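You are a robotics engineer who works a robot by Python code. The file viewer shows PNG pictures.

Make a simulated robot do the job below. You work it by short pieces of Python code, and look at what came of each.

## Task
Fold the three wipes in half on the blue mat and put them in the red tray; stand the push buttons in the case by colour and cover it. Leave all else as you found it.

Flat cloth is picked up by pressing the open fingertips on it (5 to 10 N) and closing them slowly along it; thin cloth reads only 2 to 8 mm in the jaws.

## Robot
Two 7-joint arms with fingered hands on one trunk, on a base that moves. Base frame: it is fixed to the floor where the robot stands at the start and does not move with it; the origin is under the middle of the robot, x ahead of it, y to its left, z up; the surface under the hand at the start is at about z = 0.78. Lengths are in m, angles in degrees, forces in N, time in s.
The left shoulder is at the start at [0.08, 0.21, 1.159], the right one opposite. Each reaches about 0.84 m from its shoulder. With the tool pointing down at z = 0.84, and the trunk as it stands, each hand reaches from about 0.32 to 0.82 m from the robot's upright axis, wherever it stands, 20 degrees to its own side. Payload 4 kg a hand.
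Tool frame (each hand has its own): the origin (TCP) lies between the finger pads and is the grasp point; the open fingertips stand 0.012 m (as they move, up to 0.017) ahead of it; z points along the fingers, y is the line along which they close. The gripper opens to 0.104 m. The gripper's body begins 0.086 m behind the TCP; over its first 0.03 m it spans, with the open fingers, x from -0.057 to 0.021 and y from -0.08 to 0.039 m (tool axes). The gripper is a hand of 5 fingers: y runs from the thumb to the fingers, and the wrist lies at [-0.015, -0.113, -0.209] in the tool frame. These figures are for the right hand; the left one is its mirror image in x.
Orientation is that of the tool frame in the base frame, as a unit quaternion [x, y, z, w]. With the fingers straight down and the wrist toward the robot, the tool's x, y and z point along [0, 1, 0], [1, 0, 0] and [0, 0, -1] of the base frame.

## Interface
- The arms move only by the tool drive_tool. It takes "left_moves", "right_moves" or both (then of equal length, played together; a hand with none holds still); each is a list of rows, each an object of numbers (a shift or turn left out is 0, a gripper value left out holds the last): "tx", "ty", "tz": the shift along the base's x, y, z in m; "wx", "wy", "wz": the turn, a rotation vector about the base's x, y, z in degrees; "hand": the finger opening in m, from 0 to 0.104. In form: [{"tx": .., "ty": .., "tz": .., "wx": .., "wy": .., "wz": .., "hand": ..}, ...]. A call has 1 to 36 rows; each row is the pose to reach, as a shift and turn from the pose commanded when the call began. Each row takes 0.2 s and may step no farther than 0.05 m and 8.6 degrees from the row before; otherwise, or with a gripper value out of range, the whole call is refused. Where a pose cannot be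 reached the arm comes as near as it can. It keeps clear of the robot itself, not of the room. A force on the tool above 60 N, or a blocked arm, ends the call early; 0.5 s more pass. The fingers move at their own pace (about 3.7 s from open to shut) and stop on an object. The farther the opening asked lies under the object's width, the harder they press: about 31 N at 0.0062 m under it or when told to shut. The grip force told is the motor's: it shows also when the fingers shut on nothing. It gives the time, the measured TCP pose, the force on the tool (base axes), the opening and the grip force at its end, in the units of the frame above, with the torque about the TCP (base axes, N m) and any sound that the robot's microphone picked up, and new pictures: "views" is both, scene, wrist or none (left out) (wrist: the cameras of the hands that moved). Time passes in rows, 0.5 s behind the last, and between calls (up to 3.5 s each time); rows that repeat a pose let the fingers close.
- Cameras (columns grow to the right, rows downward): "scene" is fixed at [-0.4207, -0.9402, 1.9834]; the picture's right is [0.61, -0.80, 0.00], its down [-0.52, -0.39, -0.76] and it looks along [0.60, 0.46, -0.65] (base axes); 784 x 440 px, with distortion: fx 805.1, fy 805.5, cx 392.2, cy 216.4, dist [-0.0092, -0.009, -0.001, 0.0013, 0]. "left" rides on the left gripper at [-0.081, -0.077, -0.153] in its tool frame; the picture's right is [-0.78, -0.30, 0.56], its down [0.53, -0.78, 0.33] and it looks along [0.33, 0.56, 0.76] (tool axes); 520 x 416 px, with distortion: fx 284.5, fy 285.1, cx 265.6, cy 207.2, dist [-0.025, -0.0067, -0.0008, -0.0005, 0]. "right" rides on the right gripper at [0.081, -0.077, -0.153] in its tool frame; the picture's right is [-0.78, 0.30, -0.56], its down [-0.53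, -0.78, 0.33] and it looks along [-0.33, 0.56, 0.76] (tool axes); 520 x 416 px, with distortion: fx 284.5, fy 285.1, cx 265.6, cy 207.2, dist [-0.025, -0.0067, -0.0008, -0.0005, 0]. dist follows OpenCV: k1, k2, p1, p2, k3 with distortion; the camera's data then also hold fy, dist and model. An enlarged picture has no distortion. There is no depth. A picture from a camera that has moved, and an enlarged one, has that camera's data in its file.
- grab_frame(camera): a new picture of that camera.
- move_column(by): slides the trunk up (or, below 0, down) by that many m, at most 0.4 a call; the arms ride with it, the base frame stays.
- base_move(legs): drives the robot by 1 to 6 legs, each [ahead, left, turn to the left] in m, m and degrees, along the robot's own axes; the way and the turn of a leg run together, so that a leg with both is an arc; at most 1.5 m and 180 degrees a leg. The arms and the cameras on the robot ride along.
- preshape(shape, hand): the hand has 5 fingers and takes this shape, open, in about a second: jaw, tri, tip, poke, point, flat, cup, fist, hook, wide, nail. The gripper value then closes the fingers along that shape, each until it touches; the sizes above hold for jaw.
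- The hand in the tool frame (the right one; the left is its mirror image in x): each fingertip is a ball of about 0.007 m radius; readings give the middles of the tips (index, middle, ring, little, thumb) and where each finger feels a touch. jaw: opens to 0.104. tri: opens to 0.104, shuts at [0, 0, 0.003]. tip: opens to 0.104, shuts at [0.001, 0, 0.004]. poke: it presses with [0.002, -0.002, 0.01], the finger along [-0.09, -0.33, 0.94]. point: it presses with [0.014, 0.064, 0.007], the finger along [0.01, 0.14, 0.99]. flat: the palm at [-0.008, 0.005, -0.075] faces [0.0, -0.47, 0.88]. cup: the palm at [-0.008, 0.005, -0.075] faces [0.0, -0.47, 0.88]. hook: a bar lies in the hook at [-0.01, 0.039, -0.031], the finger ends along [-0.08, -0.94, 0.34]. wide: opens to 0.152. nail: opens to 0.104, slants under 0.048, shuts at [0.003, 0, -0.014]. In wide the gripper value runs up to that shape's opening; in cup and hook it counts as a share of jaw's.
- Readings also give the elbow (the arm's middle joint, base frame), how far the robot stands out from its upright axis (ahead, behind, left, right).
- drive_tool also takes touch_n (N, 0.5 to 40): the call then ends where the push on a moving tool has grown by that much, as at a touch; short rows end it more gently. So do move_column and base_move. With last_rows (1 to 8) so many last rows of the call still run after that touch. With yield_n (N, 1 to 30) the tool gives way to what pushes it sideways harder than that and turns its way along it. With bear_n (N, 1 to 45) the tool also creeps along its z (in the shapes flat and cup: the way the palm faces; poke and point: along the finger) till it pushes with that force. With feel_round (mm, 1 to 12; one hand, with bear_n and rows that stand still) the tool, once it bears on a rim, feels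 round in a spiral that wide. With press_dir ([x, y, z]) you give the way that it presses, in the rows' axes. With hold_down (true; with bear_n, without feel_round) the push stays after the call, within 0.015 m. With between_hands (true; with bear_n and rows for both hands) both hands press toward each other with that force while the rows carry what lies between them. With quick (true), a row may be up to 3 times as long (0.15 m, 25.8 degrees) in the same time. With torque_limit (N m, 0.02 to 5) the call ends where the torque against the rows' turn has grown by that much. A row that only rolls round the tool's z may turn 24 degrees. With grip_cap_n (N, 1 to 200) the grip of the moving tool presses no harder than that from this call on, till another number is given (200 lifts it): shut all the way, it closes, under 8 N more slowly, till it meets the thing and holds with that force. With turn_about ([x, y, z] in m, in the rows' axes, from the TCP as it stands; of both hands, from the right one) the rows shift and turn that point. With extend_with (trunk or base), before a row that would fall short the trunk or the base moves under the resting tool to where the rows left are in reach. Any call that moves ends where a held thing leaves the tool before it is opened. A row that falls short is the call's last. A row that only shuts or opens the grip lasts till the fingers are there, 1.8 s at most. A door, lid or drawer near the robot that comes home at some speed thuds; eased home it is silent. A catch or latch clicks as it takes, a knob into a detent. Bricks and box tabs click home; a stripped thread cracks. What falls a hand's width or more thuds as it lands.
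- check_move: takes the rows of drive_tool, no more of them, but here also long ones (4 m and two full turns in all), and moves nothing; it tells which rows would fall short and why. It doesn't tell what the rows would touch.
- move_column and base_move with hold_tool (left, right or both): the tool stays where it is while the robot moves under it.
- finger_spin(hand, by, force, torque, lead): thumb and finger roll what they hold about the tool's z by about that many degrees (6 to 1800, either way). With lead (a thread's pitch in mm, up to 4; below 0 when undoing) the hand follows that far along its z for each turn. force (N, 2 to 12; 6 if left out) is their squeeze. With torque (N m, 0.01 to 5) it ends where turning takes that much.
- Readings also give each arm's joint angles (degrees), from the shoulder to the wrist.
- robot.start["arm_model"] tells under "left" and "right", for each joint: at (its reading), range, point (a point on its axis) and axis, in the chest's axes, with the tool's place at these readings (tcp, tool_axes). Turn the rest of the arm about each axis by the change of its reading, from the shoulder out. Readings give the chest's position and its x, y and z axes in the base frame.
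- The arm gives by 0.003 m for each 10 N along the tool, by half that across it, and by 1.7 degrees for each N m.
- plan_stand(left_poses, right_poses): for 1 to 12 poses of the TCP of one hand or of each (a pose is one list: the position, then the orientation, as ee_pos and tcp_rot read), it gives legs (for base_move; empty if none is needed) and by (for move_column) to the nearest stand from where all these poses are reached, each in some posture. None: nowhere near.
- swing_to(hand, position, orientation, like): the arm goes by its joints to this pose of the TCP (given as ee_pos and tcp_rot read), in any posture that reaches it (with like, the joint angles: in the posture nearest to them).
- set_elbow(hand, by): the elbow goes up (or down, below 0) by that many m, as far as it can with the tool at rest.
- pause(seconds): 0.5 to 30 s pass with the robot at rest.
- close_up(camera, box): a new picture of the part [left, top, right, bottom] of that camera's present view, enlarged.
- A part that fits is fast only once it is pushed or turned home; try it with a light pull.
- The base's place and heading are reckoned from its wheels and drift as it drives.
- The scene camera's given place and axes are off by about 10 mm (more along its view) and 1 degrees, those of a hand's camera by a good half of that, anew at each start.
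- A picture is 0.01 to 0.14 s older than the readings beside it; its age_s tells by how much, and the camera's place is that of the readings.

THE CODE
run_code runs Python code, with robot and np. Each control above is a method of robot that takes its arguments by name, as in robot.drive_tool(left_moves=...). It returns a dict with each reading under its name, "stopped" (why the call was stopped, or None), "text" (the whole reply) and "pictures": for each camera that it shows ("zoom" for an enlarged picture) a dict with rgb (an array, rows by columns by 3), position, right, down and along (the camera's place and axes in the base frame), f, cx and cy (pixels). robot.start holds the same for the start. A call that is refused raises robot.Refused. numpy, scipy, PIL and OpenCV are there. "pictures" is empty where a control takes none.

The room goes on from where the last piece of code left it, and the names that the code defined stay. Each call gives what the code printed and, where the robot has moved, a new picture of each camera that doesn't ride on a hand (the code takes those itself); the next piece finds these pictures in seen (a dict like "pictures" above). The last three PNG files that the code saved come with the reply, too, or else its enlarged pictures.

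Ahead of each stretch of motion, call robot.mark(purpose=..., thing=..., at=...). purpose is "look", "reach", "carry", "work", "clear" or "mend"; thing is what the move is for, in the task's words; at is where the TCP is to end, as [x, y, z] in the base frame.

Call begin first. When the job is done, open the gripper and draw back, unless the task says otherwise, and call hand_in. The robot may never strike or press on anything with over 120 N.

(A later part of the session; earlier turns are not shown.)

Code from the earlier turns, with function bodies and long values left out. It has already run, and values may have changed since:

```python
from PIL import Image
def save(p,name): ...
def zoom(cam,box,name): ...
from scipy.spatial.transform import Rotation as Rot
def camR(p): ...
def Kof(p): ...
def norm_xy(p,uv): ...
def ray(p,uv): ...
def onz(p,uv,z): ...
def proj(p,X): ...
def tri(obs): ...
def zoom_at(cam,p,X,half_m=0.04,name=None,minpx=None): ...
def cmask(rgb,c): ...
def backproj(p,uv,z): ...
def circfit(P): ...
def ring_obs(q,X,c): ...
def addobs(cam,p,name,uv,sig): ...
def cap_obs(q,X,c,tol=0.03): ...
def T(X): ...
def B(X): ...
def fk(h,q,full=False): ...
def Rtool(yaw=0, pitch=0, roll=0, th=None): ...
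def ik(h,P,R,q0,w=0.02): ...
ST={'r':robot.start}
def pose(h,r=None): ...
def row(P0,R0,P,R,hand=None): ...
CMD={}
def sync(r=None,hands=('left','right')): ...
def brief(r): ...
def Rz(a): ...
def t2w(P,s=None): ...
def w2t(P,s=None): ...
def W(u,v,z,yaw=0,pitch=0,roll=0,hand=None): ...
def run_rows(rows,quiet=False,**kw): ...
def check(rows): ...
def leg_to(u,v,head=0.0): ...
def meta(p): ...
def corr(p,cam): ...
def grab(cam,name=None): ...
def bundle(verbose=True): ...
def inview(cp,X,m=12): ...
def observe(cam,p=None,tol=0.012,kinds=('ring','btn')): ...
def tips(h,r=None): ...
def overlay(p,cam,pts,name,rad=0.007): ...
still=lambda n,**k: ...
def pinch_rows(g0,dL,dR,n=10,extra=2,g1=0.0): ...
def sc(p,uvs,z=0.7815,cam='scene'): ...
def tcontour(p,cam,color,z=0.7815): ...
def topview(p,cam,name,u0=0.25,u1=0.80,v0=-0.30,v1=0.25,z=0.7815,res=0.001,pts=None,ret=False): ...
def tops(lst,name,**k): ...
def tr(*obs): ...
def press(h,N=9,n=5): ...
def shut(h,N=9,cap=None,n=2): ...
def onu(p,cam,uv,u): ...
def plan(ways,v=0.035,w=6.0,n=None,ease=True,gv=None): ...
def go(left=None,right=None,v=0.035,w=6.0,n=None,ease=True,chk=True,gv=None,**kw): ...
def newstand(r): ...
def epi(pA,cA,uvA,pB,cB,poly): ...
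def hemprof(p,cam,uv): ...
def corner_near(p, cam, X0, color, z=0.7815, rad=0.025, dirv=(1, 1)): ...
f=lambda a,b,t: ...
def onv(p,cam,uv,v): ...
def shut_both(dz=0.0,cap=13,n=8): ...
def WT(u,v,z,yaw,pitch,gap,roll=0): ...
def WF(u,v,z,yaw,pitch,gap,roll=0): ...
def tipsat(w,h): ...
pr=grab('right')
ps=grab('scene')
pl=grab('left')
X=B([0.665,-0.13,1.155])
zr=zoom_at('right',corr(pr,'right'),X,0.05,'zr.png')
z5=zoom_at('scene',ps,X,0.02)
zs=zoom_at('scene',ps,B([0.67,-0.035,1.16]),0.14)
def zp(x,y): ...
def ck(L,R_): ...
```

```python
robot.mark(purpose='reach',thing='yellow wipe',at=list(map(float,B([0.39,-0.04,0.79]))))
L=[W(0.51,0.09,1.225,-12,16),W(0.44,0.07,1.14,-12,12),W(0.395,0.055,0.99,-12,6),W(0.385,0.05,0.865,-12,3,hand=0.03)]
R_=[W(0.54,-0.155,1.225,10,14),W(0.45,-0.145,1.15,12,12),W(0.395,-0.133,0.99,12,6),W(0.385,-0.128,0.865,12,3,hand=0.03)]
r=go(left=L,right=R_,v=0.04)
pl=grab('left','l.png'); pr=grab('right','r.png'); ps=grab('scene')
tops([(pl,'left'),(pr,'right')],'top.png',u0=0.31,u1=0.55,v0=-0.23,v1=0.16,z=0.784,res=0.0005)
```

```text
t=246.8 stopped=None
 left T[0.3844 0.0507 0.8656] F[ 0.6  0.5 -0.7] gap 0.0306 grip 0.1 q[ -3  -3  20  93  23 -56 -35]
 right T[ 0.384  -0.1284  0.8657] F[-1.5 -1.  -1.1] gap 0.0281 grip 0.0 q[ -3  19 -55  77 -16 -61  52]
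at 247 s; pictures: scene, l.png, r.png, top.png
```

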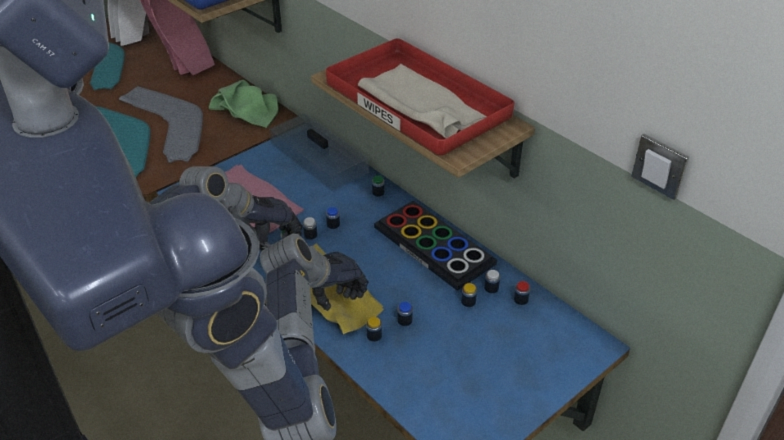

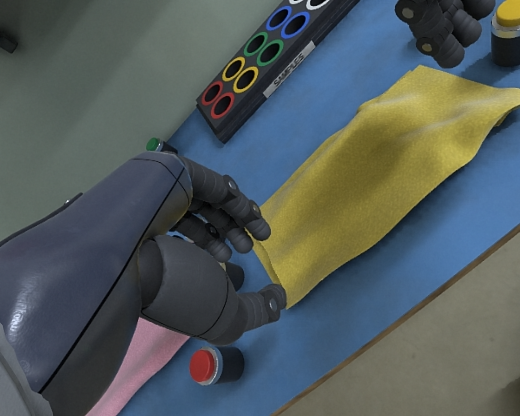

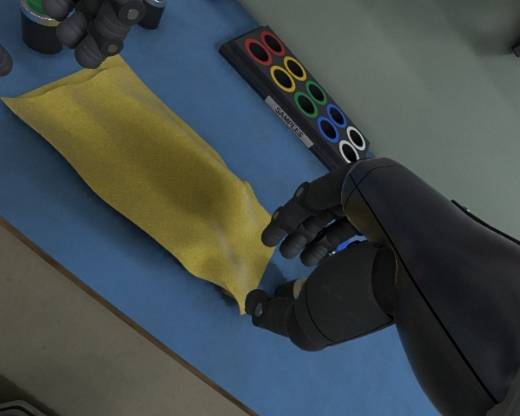

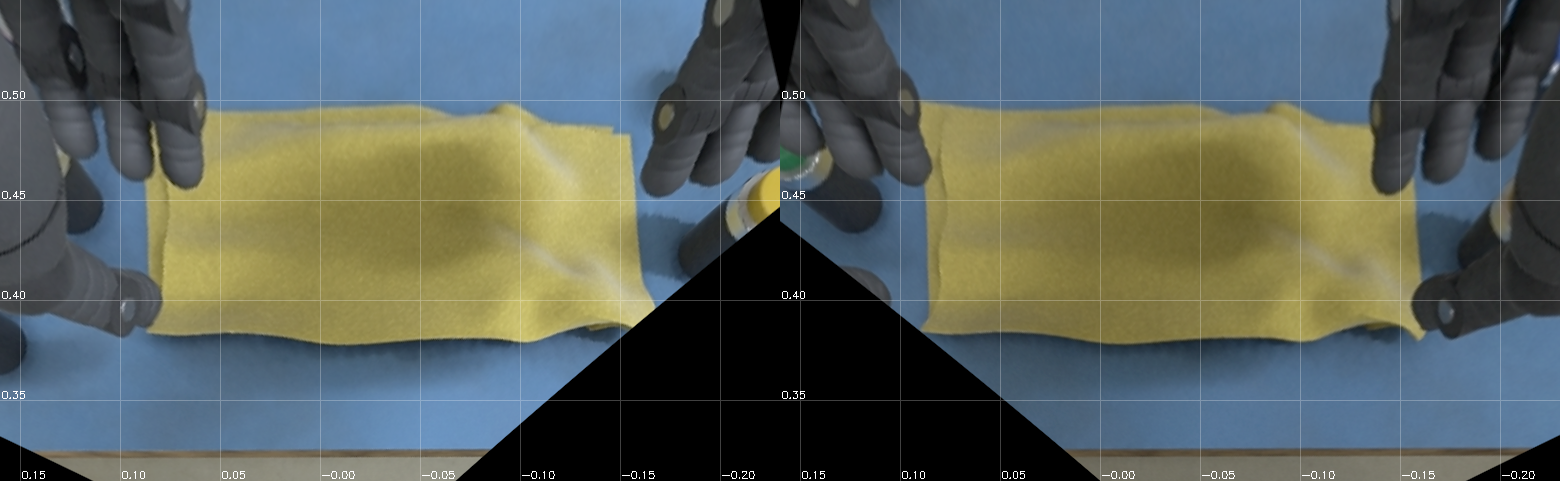

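```python
za=zoom_at('right',corr(pr,'right'),B([0.385,0.05,0.785]),0.04,'za.png'); zb=zoom_at('left',corr(pl,'left'),B([0.39,-0.125,0.785]),0.04,'zb.png'); zc=zoom_at('right',corr(pr,'right'),B([0.39,-0.125,0.785]),0.04)
zd=zoom_at('left',corr(pl,'left'),B([0.385,0.05,0.785]),0.04); ze=zoom_at('scene',ps,B([0.39,-0.125,0.785]),0.03)
Image.fromarray(np.hstack([zd['rgb'],zc['rgb']])).save('zc.png')
Image.fromarray(np.hstack([za['rgb'],zb['rgb']])).save('za.png'); save(ze,'ze.png')
import os; os.remove('zb.png')
```

```text
at 247 s; pictures: zc.png, za.png, ze.png
```

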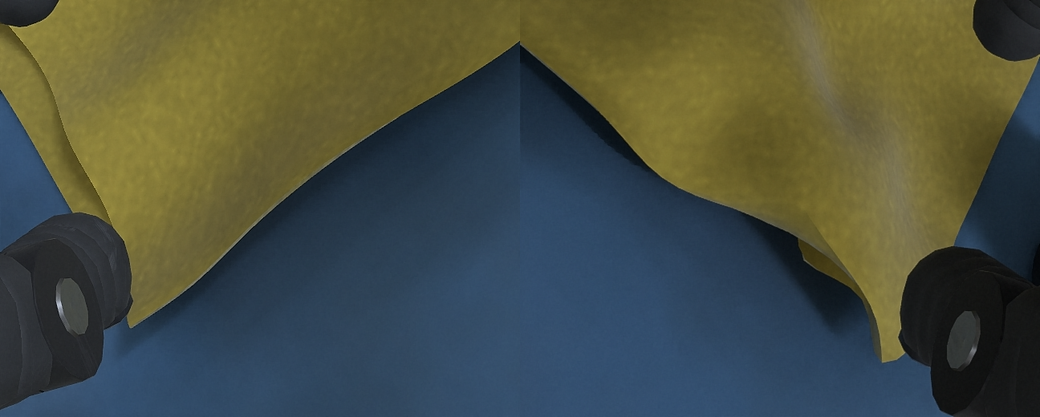

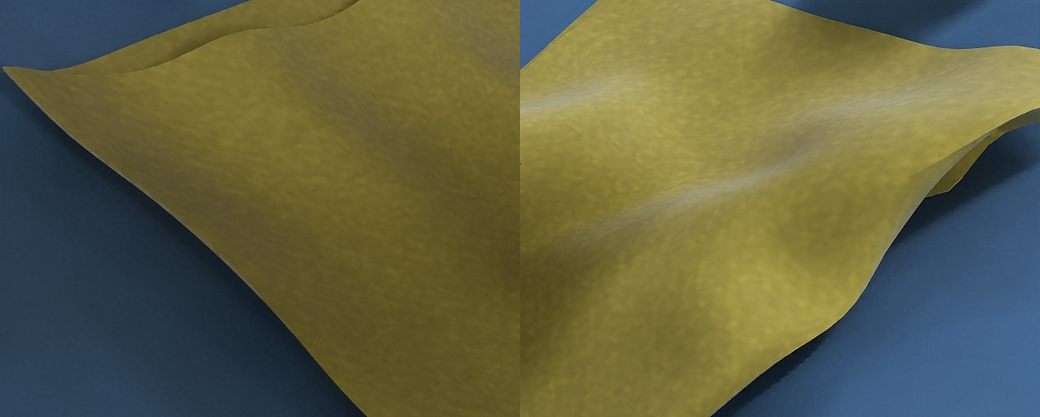

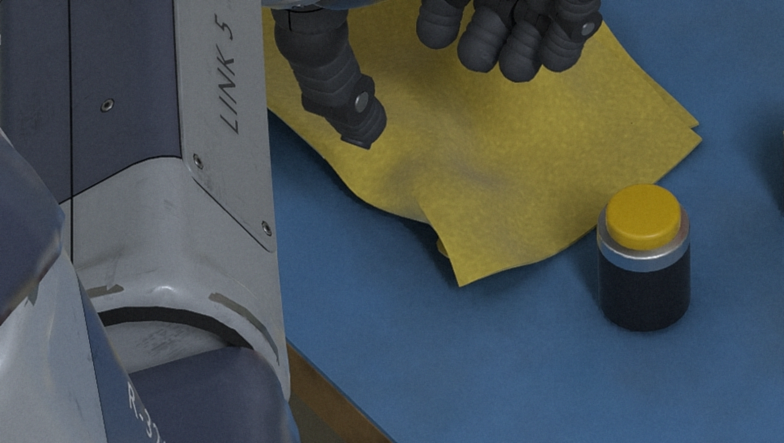

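```python
pa=[(4,68),(70,137),(150,195),(210,245),(280,318),(365,416)]
for uv in[(130,327),(190,288),(250,232),(320,172),(400,117),(470,76)]: print(epi(zd,'left',uv,za,'right',pa))
pb=[(190,416),(260,362),(325,315),(365,250),(410,195),(450,152),(485,122),(520,108)]
for uv in[(70,105),(135,170),(160,187),(230,216),(290,245),(335,290)]: print(epi(zc,'right',uv,zb,'left',pb))
print(tr((zc,'right',(362,360)),(ze,'scene',(460,286))), tr((zc,'right',(284,260)),(ze,'scene',(440,250)),(zb,'left',(425,194))), tr((zd,'left',(130,327)),(za,'right',(4,68))))
```

```text
(array([0.4026, 0.1056, 0.7401]), [0.0, 0.0])
(array([-0.2094, -0.4392,  2.1852]), [0.0002, 0.0002])
(array([0.3545, 0.0353, 0.8505]), [0.0, 0.0])
(array([0.3372, 0.0137, 0.8913]), [0.0, 0.0])
(array([0.394 , 0.0216, 0.7531]), [0.0, 0.0])
(array([0.3929, 0.005 , 0.7486]), [0.0001, 0.0001])
(array([ 0.3484, -0.0768,  0.8616]), [0.0, 0.0])
(array([ 0.4247, -0.119 ,  0.6766]), [0.0, 0.0])
(array([ 0.377 , -0.1052,  0.7922]), [0.0, 0.0])
(array([ 0.3788, -0.1175,  0.7982]), [0.0, 0.0])
(array([ 0.3624, -0.1164,  0.8414]), [0.0, 0.0])
(array([ 0.403 , -0.16  ,  0.7496]), [0.0, 0.0])
(array([ 0.3774, -0.157 ,  0.7898]), [0.0004, 0.0004]) (array([ 0.3858, -0.1352,  0.7822]), [0.0005, 0.0001, 0.0004]) (array([0.3793, 0.0818, 0.7953]), [0.0005, 0.0005])
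at 247 s; pictures: none, as the robot has not moved
```

```python
pc=[(0,45),(70,105),(135,170),(160,187),(230,216),(290,245),(335,290),(362,360)]
for uv in[(275,115),(310,150),(355,198),(400,216),(430,226),(445,250)]: print(epi(ze,'scene',uv,zc,'right',pc))
for z in(0.785,0.79,0.795): print(z,sc(zd,[(130,327),(190,288),(250,232),(320,172),(400,117),(470,76)],z,'left').round(4).tolist())
```

```text
(array([ 0.3721, -0.0668,  0.8026]), [0.0012, 0.0012])
(array([ 0.3838, -0.0674,  0.777 ]), [0.0005, 0.0005])
(array([ 0.3976, -0.071 ,  0.7454]), [0.0, 0.0])
(array([ 0.3833, -0.1171,  0.7854]), [0.0, 0.0])
(array([ 0.385 , -0.1314,  0.7914]), [0.0, 0.0])
(array([ 0.3912, -0.1305,  0.7742]), [0.0, 0.0])
0.785 [[0.3833, 0.0862, 0.785], [0.3815, 0.071, 0.785], [0.3823, 0.0544, 0.785], [0.3825, 0.0361, 0.785], [0.3806, 0.0175, 0.785], [0.3781, 0.0026, 0.785]]
0.79 [[0.3811, 0.0841, 0.79], [0.3794, 0.0692, 0.79], [0.3802, 0.0529, 0.79], [0.3804, 0.035, 0.79], [0.3786, 0.0168, 0.79], [0.376, 0.0023, 0.79]]
0.795 [[0.379, 0.0819, 0.795], [0.3773, 0.0673, 0.795], [0.3781, 0.0515, 0.795], [0.3782, 0.034, 0.795], [0.3765, 0.0162, 0.795], [0.374, 0.002, 0.795]]
at 247 s; pictures: none, as the robot has not moved
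```

```python
L=[WT(0.365,0.0535,0.80,-12,4,0.028),WT(0.365,0.0535,0.7855,-12,4,0.028)]
R_=[WT(0.369,-0.131,0.80,12,4,0.028),WT(0.369,-0.131,0.7855,12,4,0.028)]
r=go(left=L,right=R_,v=[0.02,0.006])
for h in('left','right'): print(h,np.array([T(x) for x in tips(h)]).round(4))
pl=grab('left'); pr=grab('right'); ps=grab('scene')
def four(name,XL,XR,hm=0.04):
    a=zoom_at('left',corr(pl,'left'),XL,hm); b=zoom_at('right',corr(pr,'right'),XR,hm); c=zoom_at('right',corr(pr,'right'),XL,hm); d=zoom_at('left',corr(pl,'left'),XR,hm)
    def f(p): return np.array(Image.fromarray(p['rgb']).resize((520,416)))
    Image.fromarray(np.vstack([np.hstack([f(a),f(b)]),np.hstack([f(c),f(d)])])).save(name); return a,b,c,d
Q=four('four.png',B([0.388,0.05,0.79]),B([0.39,-0.128,0.79])); ze=zoom_at('scene',ps,B([0.39,-0.125,0.79]),0.04,'ze.png')
```

```text
t=248.8 stopped=None
 left T[0.3858 0.0493 0.7935] F[0.1 0.8 6.8] gap 0.0292 grip 0.1 q[ -3  -2  20  78  29 -42 -44]
 right T[ 0.3889 -0.126   0.7942] F[-0.5 -0.6  6.2] gap 0.0292 grip 0.1 q[ -8  20 -54  61 -20 -48  62]
left [[0.4047 0.0392 0.791 ]
 [0.4092 0.0551 0.7903]
 [0.4131 0.0718 0.7944]
 [0.4169 0.087  0.8076]
 [0.3641 0.0538 0.7888]]
right [[ 0.4083 -0.1145  0.7908]
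 [ 0.4137 -0.131   0.7921]
 [ 0.4158 -0.1474  0.7951]
 [ 0.4204 -0.163   0.808 ]
 [ 0.3674 -0.1311  0.7894]]
at 249 s; pictures: scene, four.png, ze.png
```

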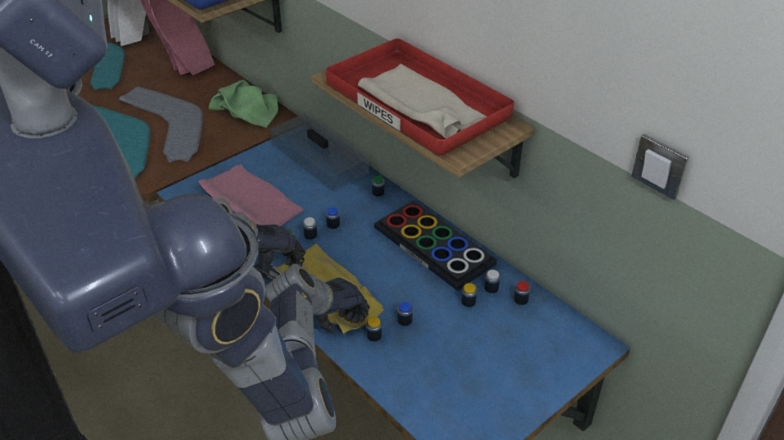

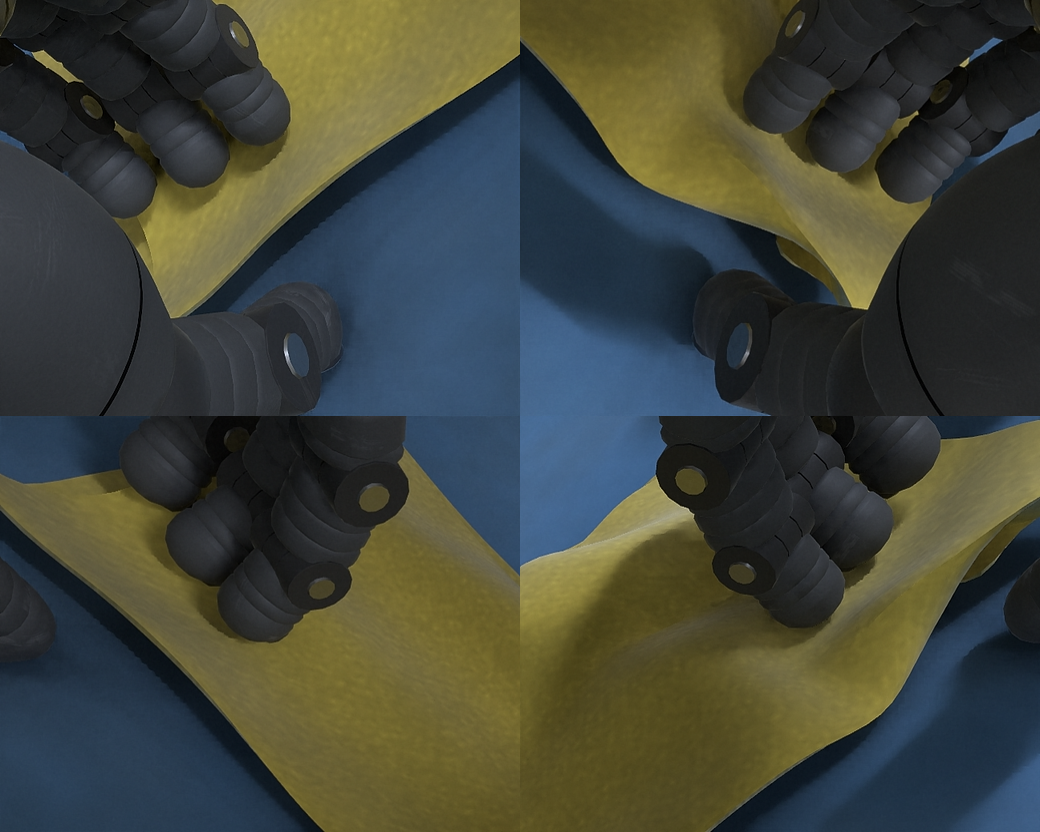

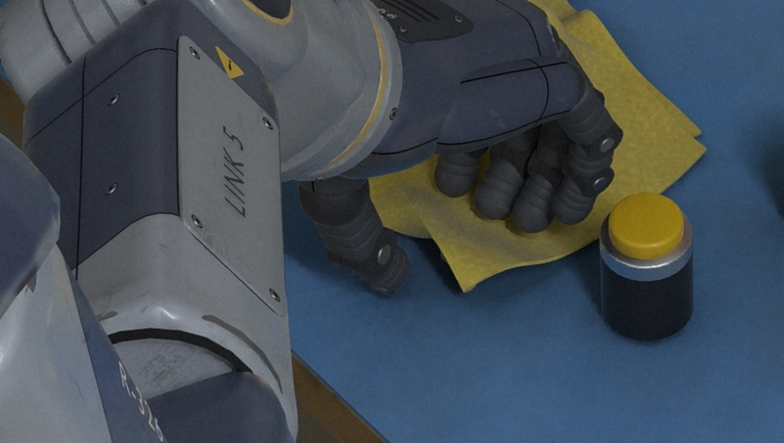

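```python
def thumb_in(d=0.013,dz=0.001,n=5,extra=2,cap=13):
    rows={}
    for h in('left','right'):
        y=CMD[h][1][:,1].copy(); y[2]=0; y/=np.linalg.norm(y); rr=[]
        for i in range(n+extra):
            f=min(1,(i+1)/n)+0.01*max(0,i+1-n); s=y*d*f
            rr.append(dict(tx=float(s[0]),ty=float(s[1]),tz=float(dz*min(1,f)),hand=0.0))
        rows[h]=rr
    r=run_rows(rows,grip_cap_n=cap,quiet=True)
    if min(r['left_grasp_force'],r['right_grasp_force'])<cap*0.7:
        r=run_rows({'left':still(1,hand=0.0),'right':still(1,hand=0.0)},grip_cap_n=cap,quiet=True)
    brief(ST['r']); return r
r=thumb_in()
for h in('left','right'): print(h,np.array([T(x) for x in tips(h)]).round(4))
pl=grab('left'); pr=grab('right'); ps=grab('scene')
Q=four('four.png',B([0.398,0.05,0.795]),B([0.40,-0.128,0.795])); ze=zoom_at('scene',ps,B([0.39,-0.125,0.79]),0.04,'ze.png')
```

```text
t=250.7 stopped=None
 left T[0.3977 0.0465 0.7944] F[-0.7  2.   5.9] gap 0.0000 grip 13.3 q[ -3   0  20  76  28 -42 -43]
 right T[ 0.4003 -0.1234  0.7948] F[-6.3 -0.6  7.5] gap 0.0000 grip 13.3 q[ -9  23 -54  58 -18 -47  62]
left [[0.3998 0.0394 0.7905]
 [0.4017 0.0566 0.7895]
 [0.4041 0.0735 0.794 ]
 [0.4064 0.0884 0.8059]
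 [0.3874 0.0496 0.7889]]
right [[ 0.4    -0.1161  0.791 ]
 [ 0.4041 -0.1332  0.7908]
 [ 0.4063 -0.1505  0.7941]
 [ 0.4088 -0.1659  0.8061]
 [ 0.3896 -0.126   0.7903]]
at 251 s; pictures: scene, four.png, ze.png
```

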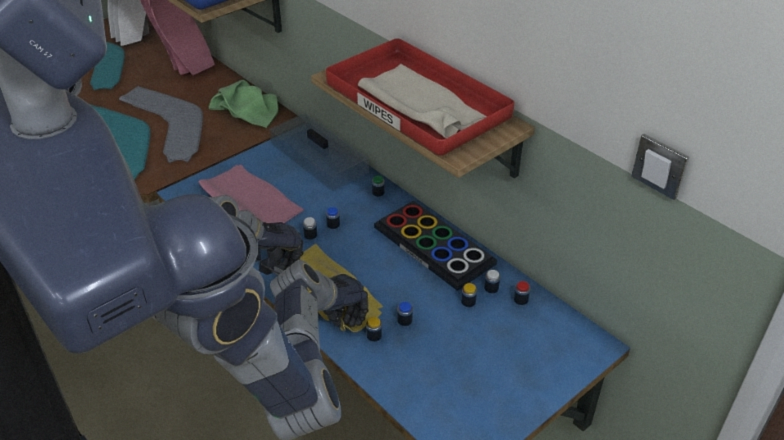

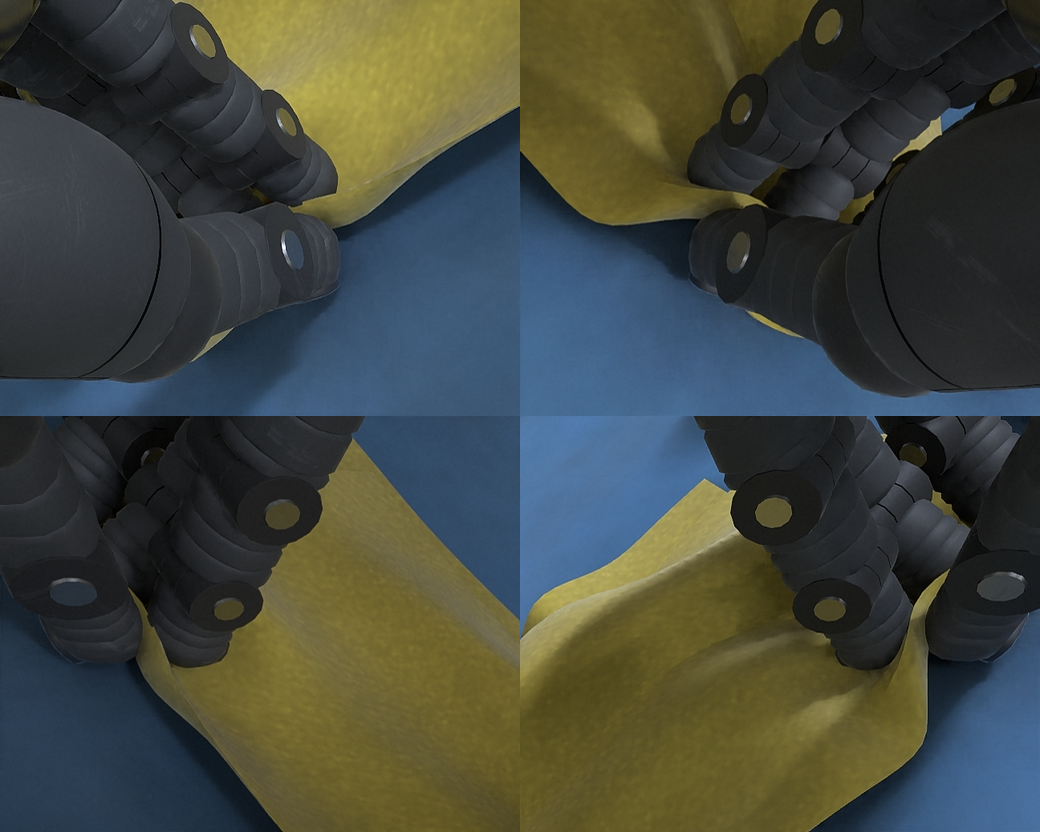

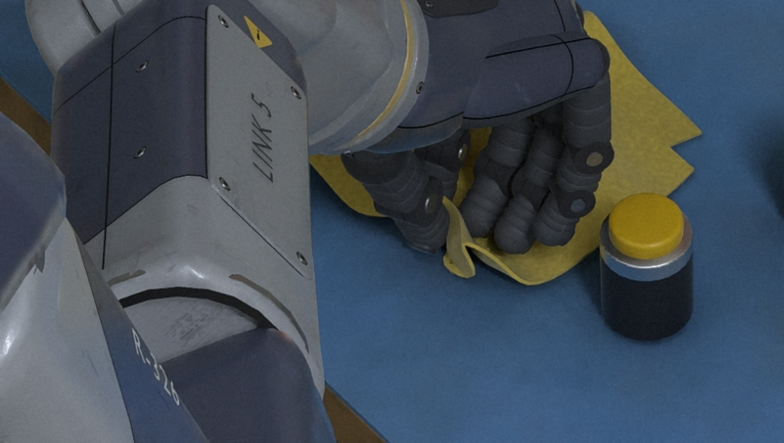

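```python
robot.mark(purpose='carry',thing='yellow wipe',at=list(map(float,B([0.63,-0.04,1.18]))))
L=[W(0.398,0.0465,0.808,-12,6),W(0.415,0.0465,0.85,-12,12)]
R_=[W(0.400,-0.1235,0.808,12,6),W(0.417,-0.1245,0.85,12,12)]
r=go(left=L,right=R_,v=[0.007,0.014])
pl=grab('left','l.png'); pr=grab('right','r.png'); ps=grab('scene')
Q=four('four.png',B([0.415,0.05,0.84]),B([0.417,-0.125,0.84]),0.05)
```

```text
t=253.8 stopped=None
 left T[0.4138 0.0472 0.8505] F[ 1.3 -0.3 -0.3] gap 0.0000 grip 13.1 q[ -3  -3  20  86  34 -43 -45]
 right T[ 0.4171 -0.1241  0.8502] F[-0.8 -2.  -1.1] gap 0.0000 grip 13.2 q[ -5  19 -53  69 -27 -49  61]
at 254 s; pictures: scene, l.png, r.png, four.png
```

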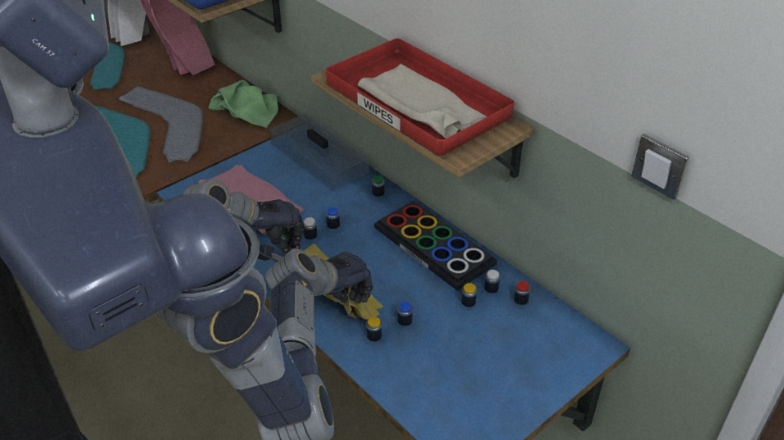

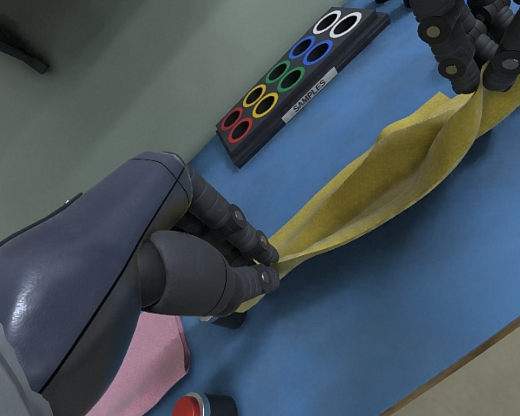

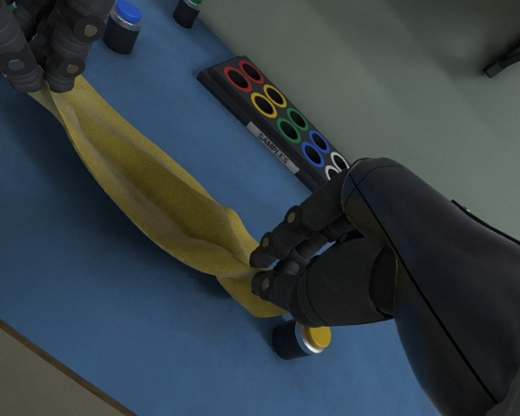

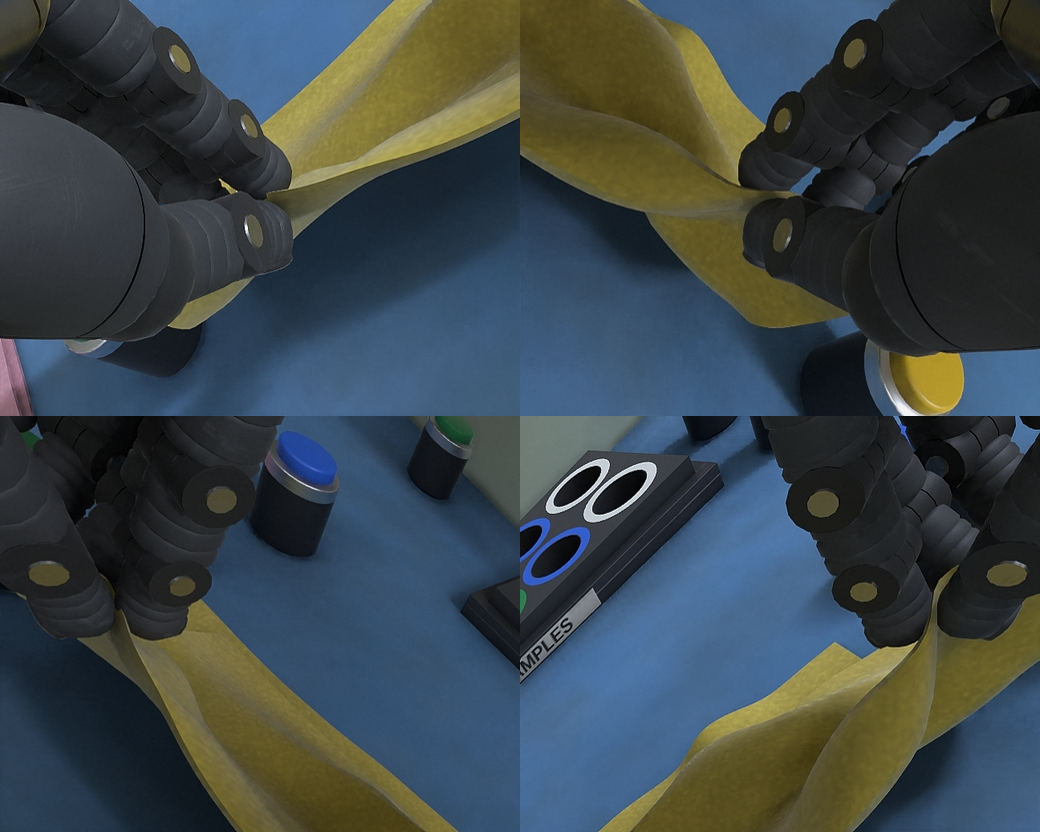

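```python
L=[W(0.432,0.0465,0.91,-12,15),W(0.43,0.0465,1.05,-12,22),W(0.44,0.0465,1.20,-12,28),W(0.48,0.0465,1.29,-12,31)]
R_=[W(0.434,-0.1245,0.91,12,15),W(0.432,-0.1245,1.05,12,22),W(0.442,-0.1245,1.20,12,28),W(0.482,-0.1245,1.29,12,31)]
r=go(left=L,right=R_,v=[0.016,0.028,0.028,0.025])
pl=grab('left','l.png'); pr=grab('right','r.png'); ps=grab('scene')
zs=zoom_at('scene',ps,B([0.5,-0.04,1.23]),0.14,'s.png')
```

```text
t=258.6 stopped=None
 left T[0.4798 0.0476 1.2905] F[-0.9 -0.3 -1.3] gap 0.0000 grip 13.0 q[   3   48   19  114   20 -100  -21]
 right T[ 0.4826 -0.1232  1.291 ] F[-2.3  0.7 -1.7] gap 0.0000 grip 13.0 q[-12  59 -38  99  -5 -92  37]
at 261 s; pictures: scene, l.png, r.png, s.png
```

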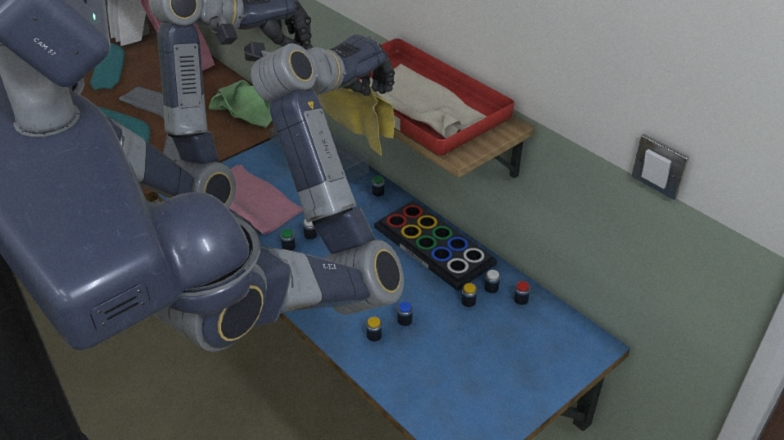

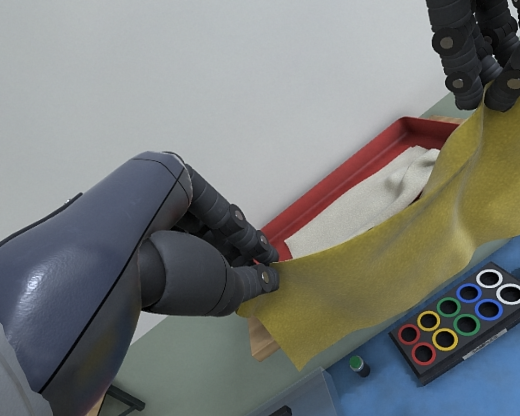

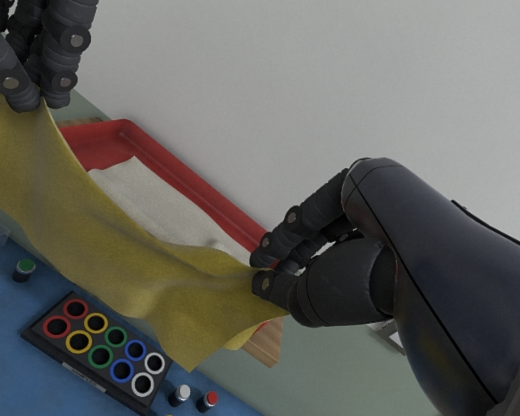

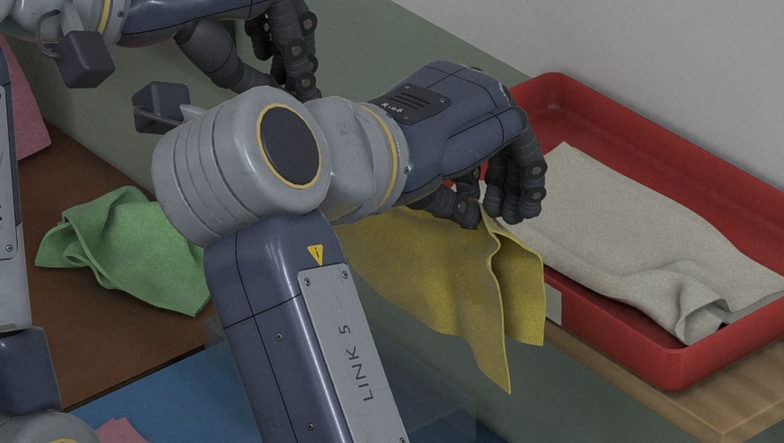

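```python
print('near',tr((zs,'scene',(510,393)),(pr,'right',(191,372))))
print('far',tr((zs,'scene',(543,345)),(pr,'right',(237,350))))
print('nose',tr((zs,'scene',(497,240)),(pr,'right',(291,315))))
print('left near',tr((pl,'left',(300,371)),(pr,'right',(0,180))))
za=zoom('right',[130,240,330,400],'za.png'); zb=zoom('left',[200,240,400,400],'zb.png')
```

```text
near (array([ 0.4891, -0.1434,  1.1561]), [0.0002, 0.0002])
far (array([ 0.5008, -0.1608,  1.1959]), [0.0008, 0.0008])
nose (array([ 0.4726, -0.1515,  1.278 ]), [0.0014, 0.0014])
left near (array([0.5522, 0.1228, 1.1172]), [0.0136, 0.0136])
at 261 s; pictures: za.png, zb.png
```

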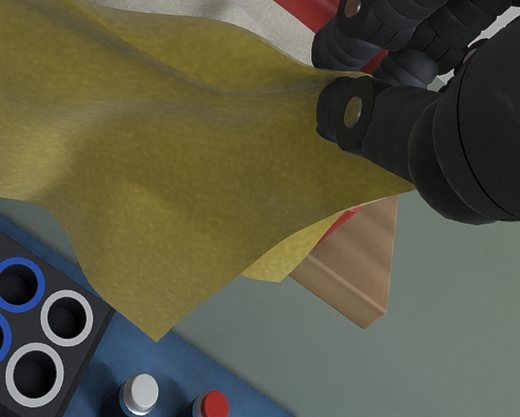

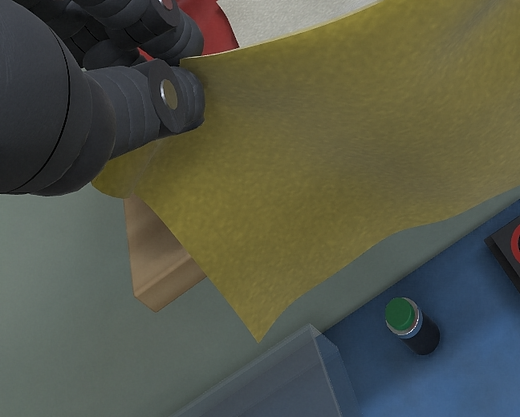

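```python
for u in(0.48,0.49,0.50): print(u,[onu(pl,'left',uv,u).round(3).tolist() for uv in[(300,371),(350,329),(400,300),(450,280),(500,247)]], [onu(pr,'right',uv,u).round(3).tolist() for uv in[(0,200),(60,268),(120,315),(150,322),(191,372)]])
zs2=zoom_at('scene',ps,B([0.49,-0.04,1.22]),0.07,'s.png')
```

```text
0.48 [[0.48, 0.091, 1.187], [0.48, 0.037, 1.194], [0.48, -0.007, 1.189], [0.48, -0.046, 1.175], [0.48, -0.09, 1.173]] [[0.48, 0.047, 1.198], [0.48, -0.011, 1.179], [0.48, -0.066, 1.176], [0.48, -0.087, 1.188], [0.48, -0.139, 1.168]]
0.49 [[0.49, 0.097, 1.175], [0.49, 0.039, 1.182], [0.49, -0.007, 1.177], [0.49, -0.049, 1.162], [0.49, -0.096, 1.16]] [[0.49, 0.055, 1.187], [0.49, -0.007, 1.166], [0.49, -0.066, 1.162], [0.49, -0.088, 1.176], [0.49, -0.144, 1.154]]
0.5 [[0.5, 0.103, 1.162], [0.5, 0.042, 1.17], [0.5, -0.008, 1.164], [0.5, -0.052, 1.149], [0.5, -0.101, 1.146]] [[0.5, 0.062, 1.175], [0.5, -0.003, 1.153], [0.5, -0.066, 1.149], [0.5, -0.089, 1.163], [0.5, -0.148, 1.141]]
at 261 s; pictures: s.png
```

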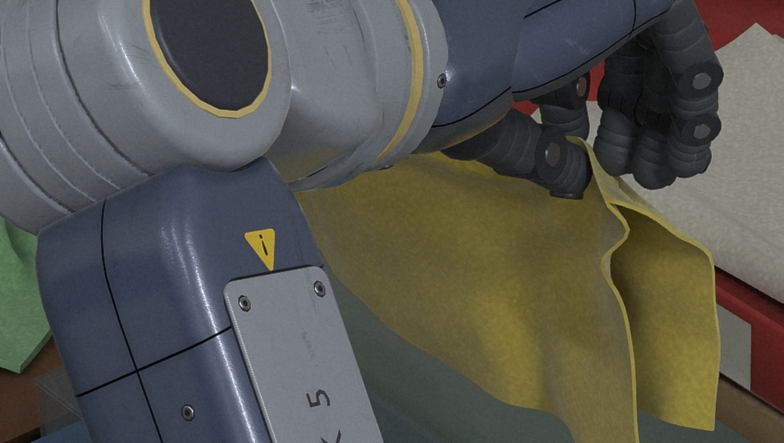

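```python
L=[W(0.54,0.046,1.327,-12,32),W(0.66,0.044,1.33,-12,35),W(0.732,0.043,1.305,-12,37),W(0.738,0.043,1.275,-12,37),W(0.734,0.043,1.257,-12,37),W(0.724,0.043,1.243,-12,36)]
R_=[W(0.542,-0.125,1.33,12,32),W(0.66,-0.126,1.333,12,35),W(0.732,-0.127,1.31,12,37),W(0.737,-0.127,1.283,12,37),W(0.729,-0.127,1.266,12,37),W(0.726,-0.127,1.242,12,36)]
r=go(left=L,right=R_,v=[0.022,0.022,0.018,0.009,0.007,0.007])
pl=grab('left','l.png'); pr=grab('right','r.png'); ps=grab('scene')
zs=zoom_at('scene',ps,B([0.71,-0.11,1.19]),0.08,'s.png')
```

```text
t=267.2 stopped=None
 left T[0.7228 0.0441 1.2432] F[ 0.8 -0.2 -1.7] gap 0.0000 grip 12.7 q[  2  63  17  57  21 -53 -34]
 right T[ 0.7259 -0.1262  1.2433] F[-0.2 -0.4 -0.3] gap 0.0000 grip 13.2 q[-13  73 -33  40  -2 -41  34]
at 269 s; pictures: scene, l.png, r.png, s.png
```

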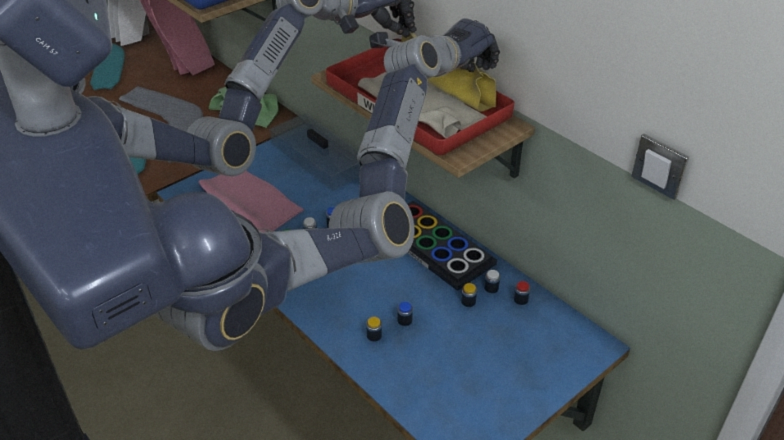

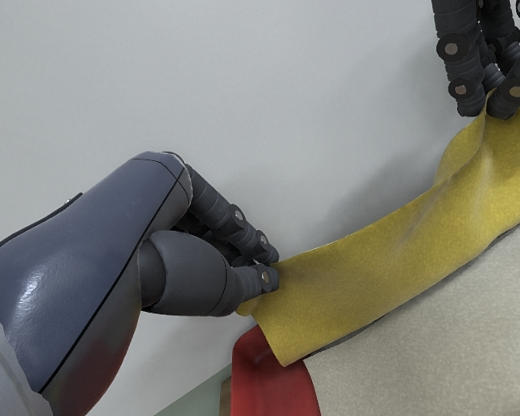

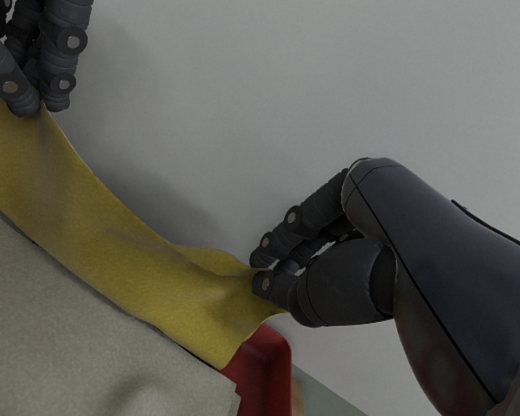

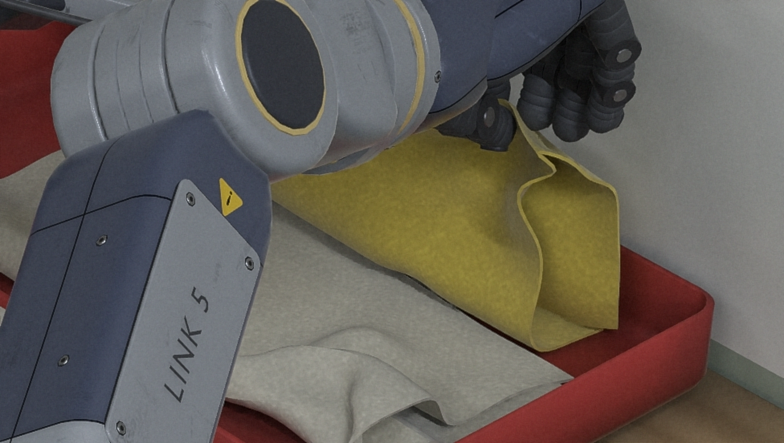

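```python
print(sc(zs,[(617,328),(603,331),(540,350)],1.146).round(3))
L=[W(0.702,0.043,1.226,-12,33),W(0.672,0.043,1.200,-12,28),W(0.650,0.043,1.180,-12,23)]
R_=[W(0.708,-0.127,1.226,12,33),W(0.683,-0.127,1.203,12,28),W(0.664,-0.127,1.186,12,23)]
r=go(left=L,right=R_,v=0.008)
pl=grab('left','l.png'); pr=grab('right','r.png'); ps=grab('scene')
zs=zoom_at('scene',ps,B([0.69,-0.11,1.17]),0.08,'s.png')
```

```text
[[ 0.762 -0.157  1.146]
 [ 0.756 -0.155  1.146]
 [ 0.729 -0.149  1.146]]
t=272.0 stopped=None
 left T[0.6491 0.0437 1.1809] F[ 1.6  1.  -1. ] gap 0.0000 grip 13.3 q[  2  53  15  72  14 -69 -28]
 right T[ 0.6639 -0.1265  1.187 ] F[ 0.7 -0.7  0.1] gap 0.0000 grip 12.8 q[-13  66 -32  52   3 -58  30]
at 272 s; pictures: scene, l.png, r.png, s.png
```

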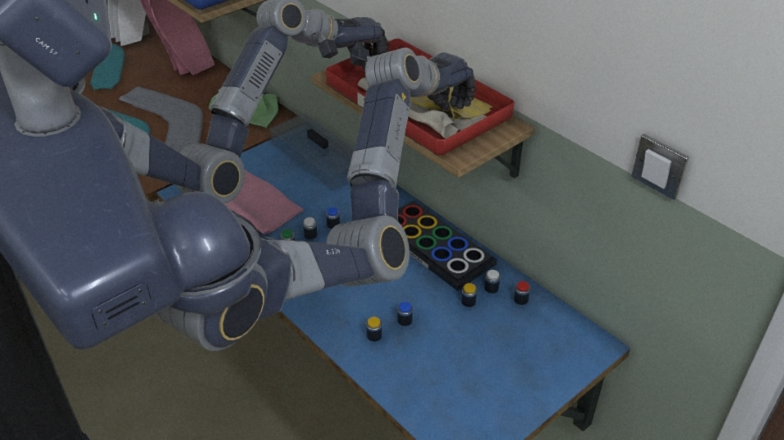

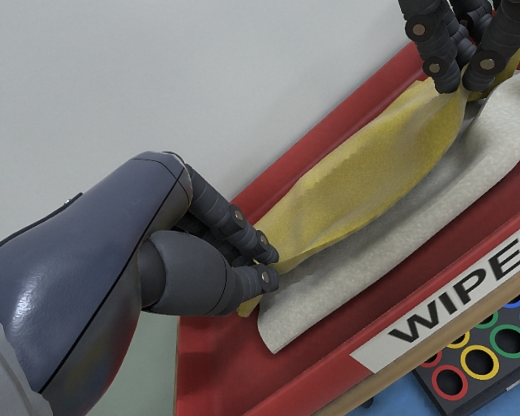

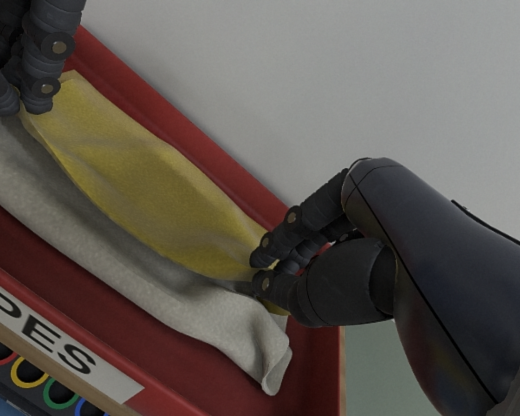

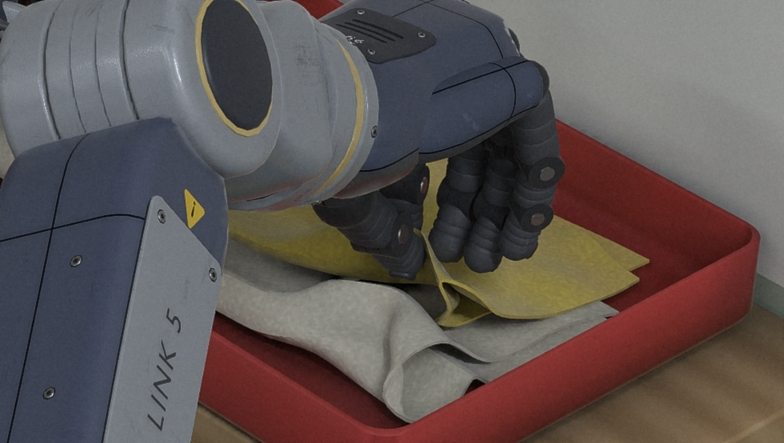

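```python
r=go(left=[W(0.640,0.043,1.172,-12,20)],right=[W(0.660,-0.127,1.183,12,21)],v=0.006)
robot.mark(purpose='clear',thing='yellow wipe',at=list(map(float,B([0.61,-0.04,1.225]))))
L=[WT(0.623,0.046,1.168,-12,19,0.014),WT(0.607,0.048,1.173,-12,17,0.024),WT(0.596,0.05,1.192,-12,17,0.028),WT(0.585,0.052,1.215,-12,19,0.028)]
R_=[WT(0.643,-0.129,1.179,12,20,0.014),WT(0.625,-0.130,1.183,12,18,0.024),WT(0.605,-0.130,1.196,12,17,0.028),WT(0.585,-0.130,1.215,12,19,0.028)]
r=go(left=L,right=R_,v=0.012,gv=0.005)
pl=grab('left'); pr=grab('right'); ps=grab('scene')
zs=zoom_at('scene',ps,B([0.69,-0.11,1.17]),0.07,'s.png')
tops([(pl,'left'),(pr,'right')],'top.png',u0=0.56,u1=0.79,v0=-0.22,v1=0.14,z=1.15,res=0.0005)
```

```text
t=273.3 stopped=None
 left T[0.6394 0.0438 1.1731] F[0.6 0.3 0.3] gap 0.0000 grip 12.9 q[  2  53  15  72  13 -72 -27]
 right T[ 0.6598 -0.1262  1.1839] F[ 0.4 -2.5  0.2] gap 0.0000 grip 13.3 q[-13  67 -32  51   4 -60  30]
t=276.8 stopped=None
 left T[0.6037 0.0483 1.2254] F[ 1.3 -0.7 -0.9] gap 0.0281 grip 0.2 q[  3  56  14  81  12 -85 -24]
 right T[ 0.6043 -0.1253  1.2258] F[ 0.2 -0.5 -2.1] gap 0.0277 grip 0.1 q[-12  66 -33  66   6 -75  31]
at 277 s; pictures: scene, s.png, top.png
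```

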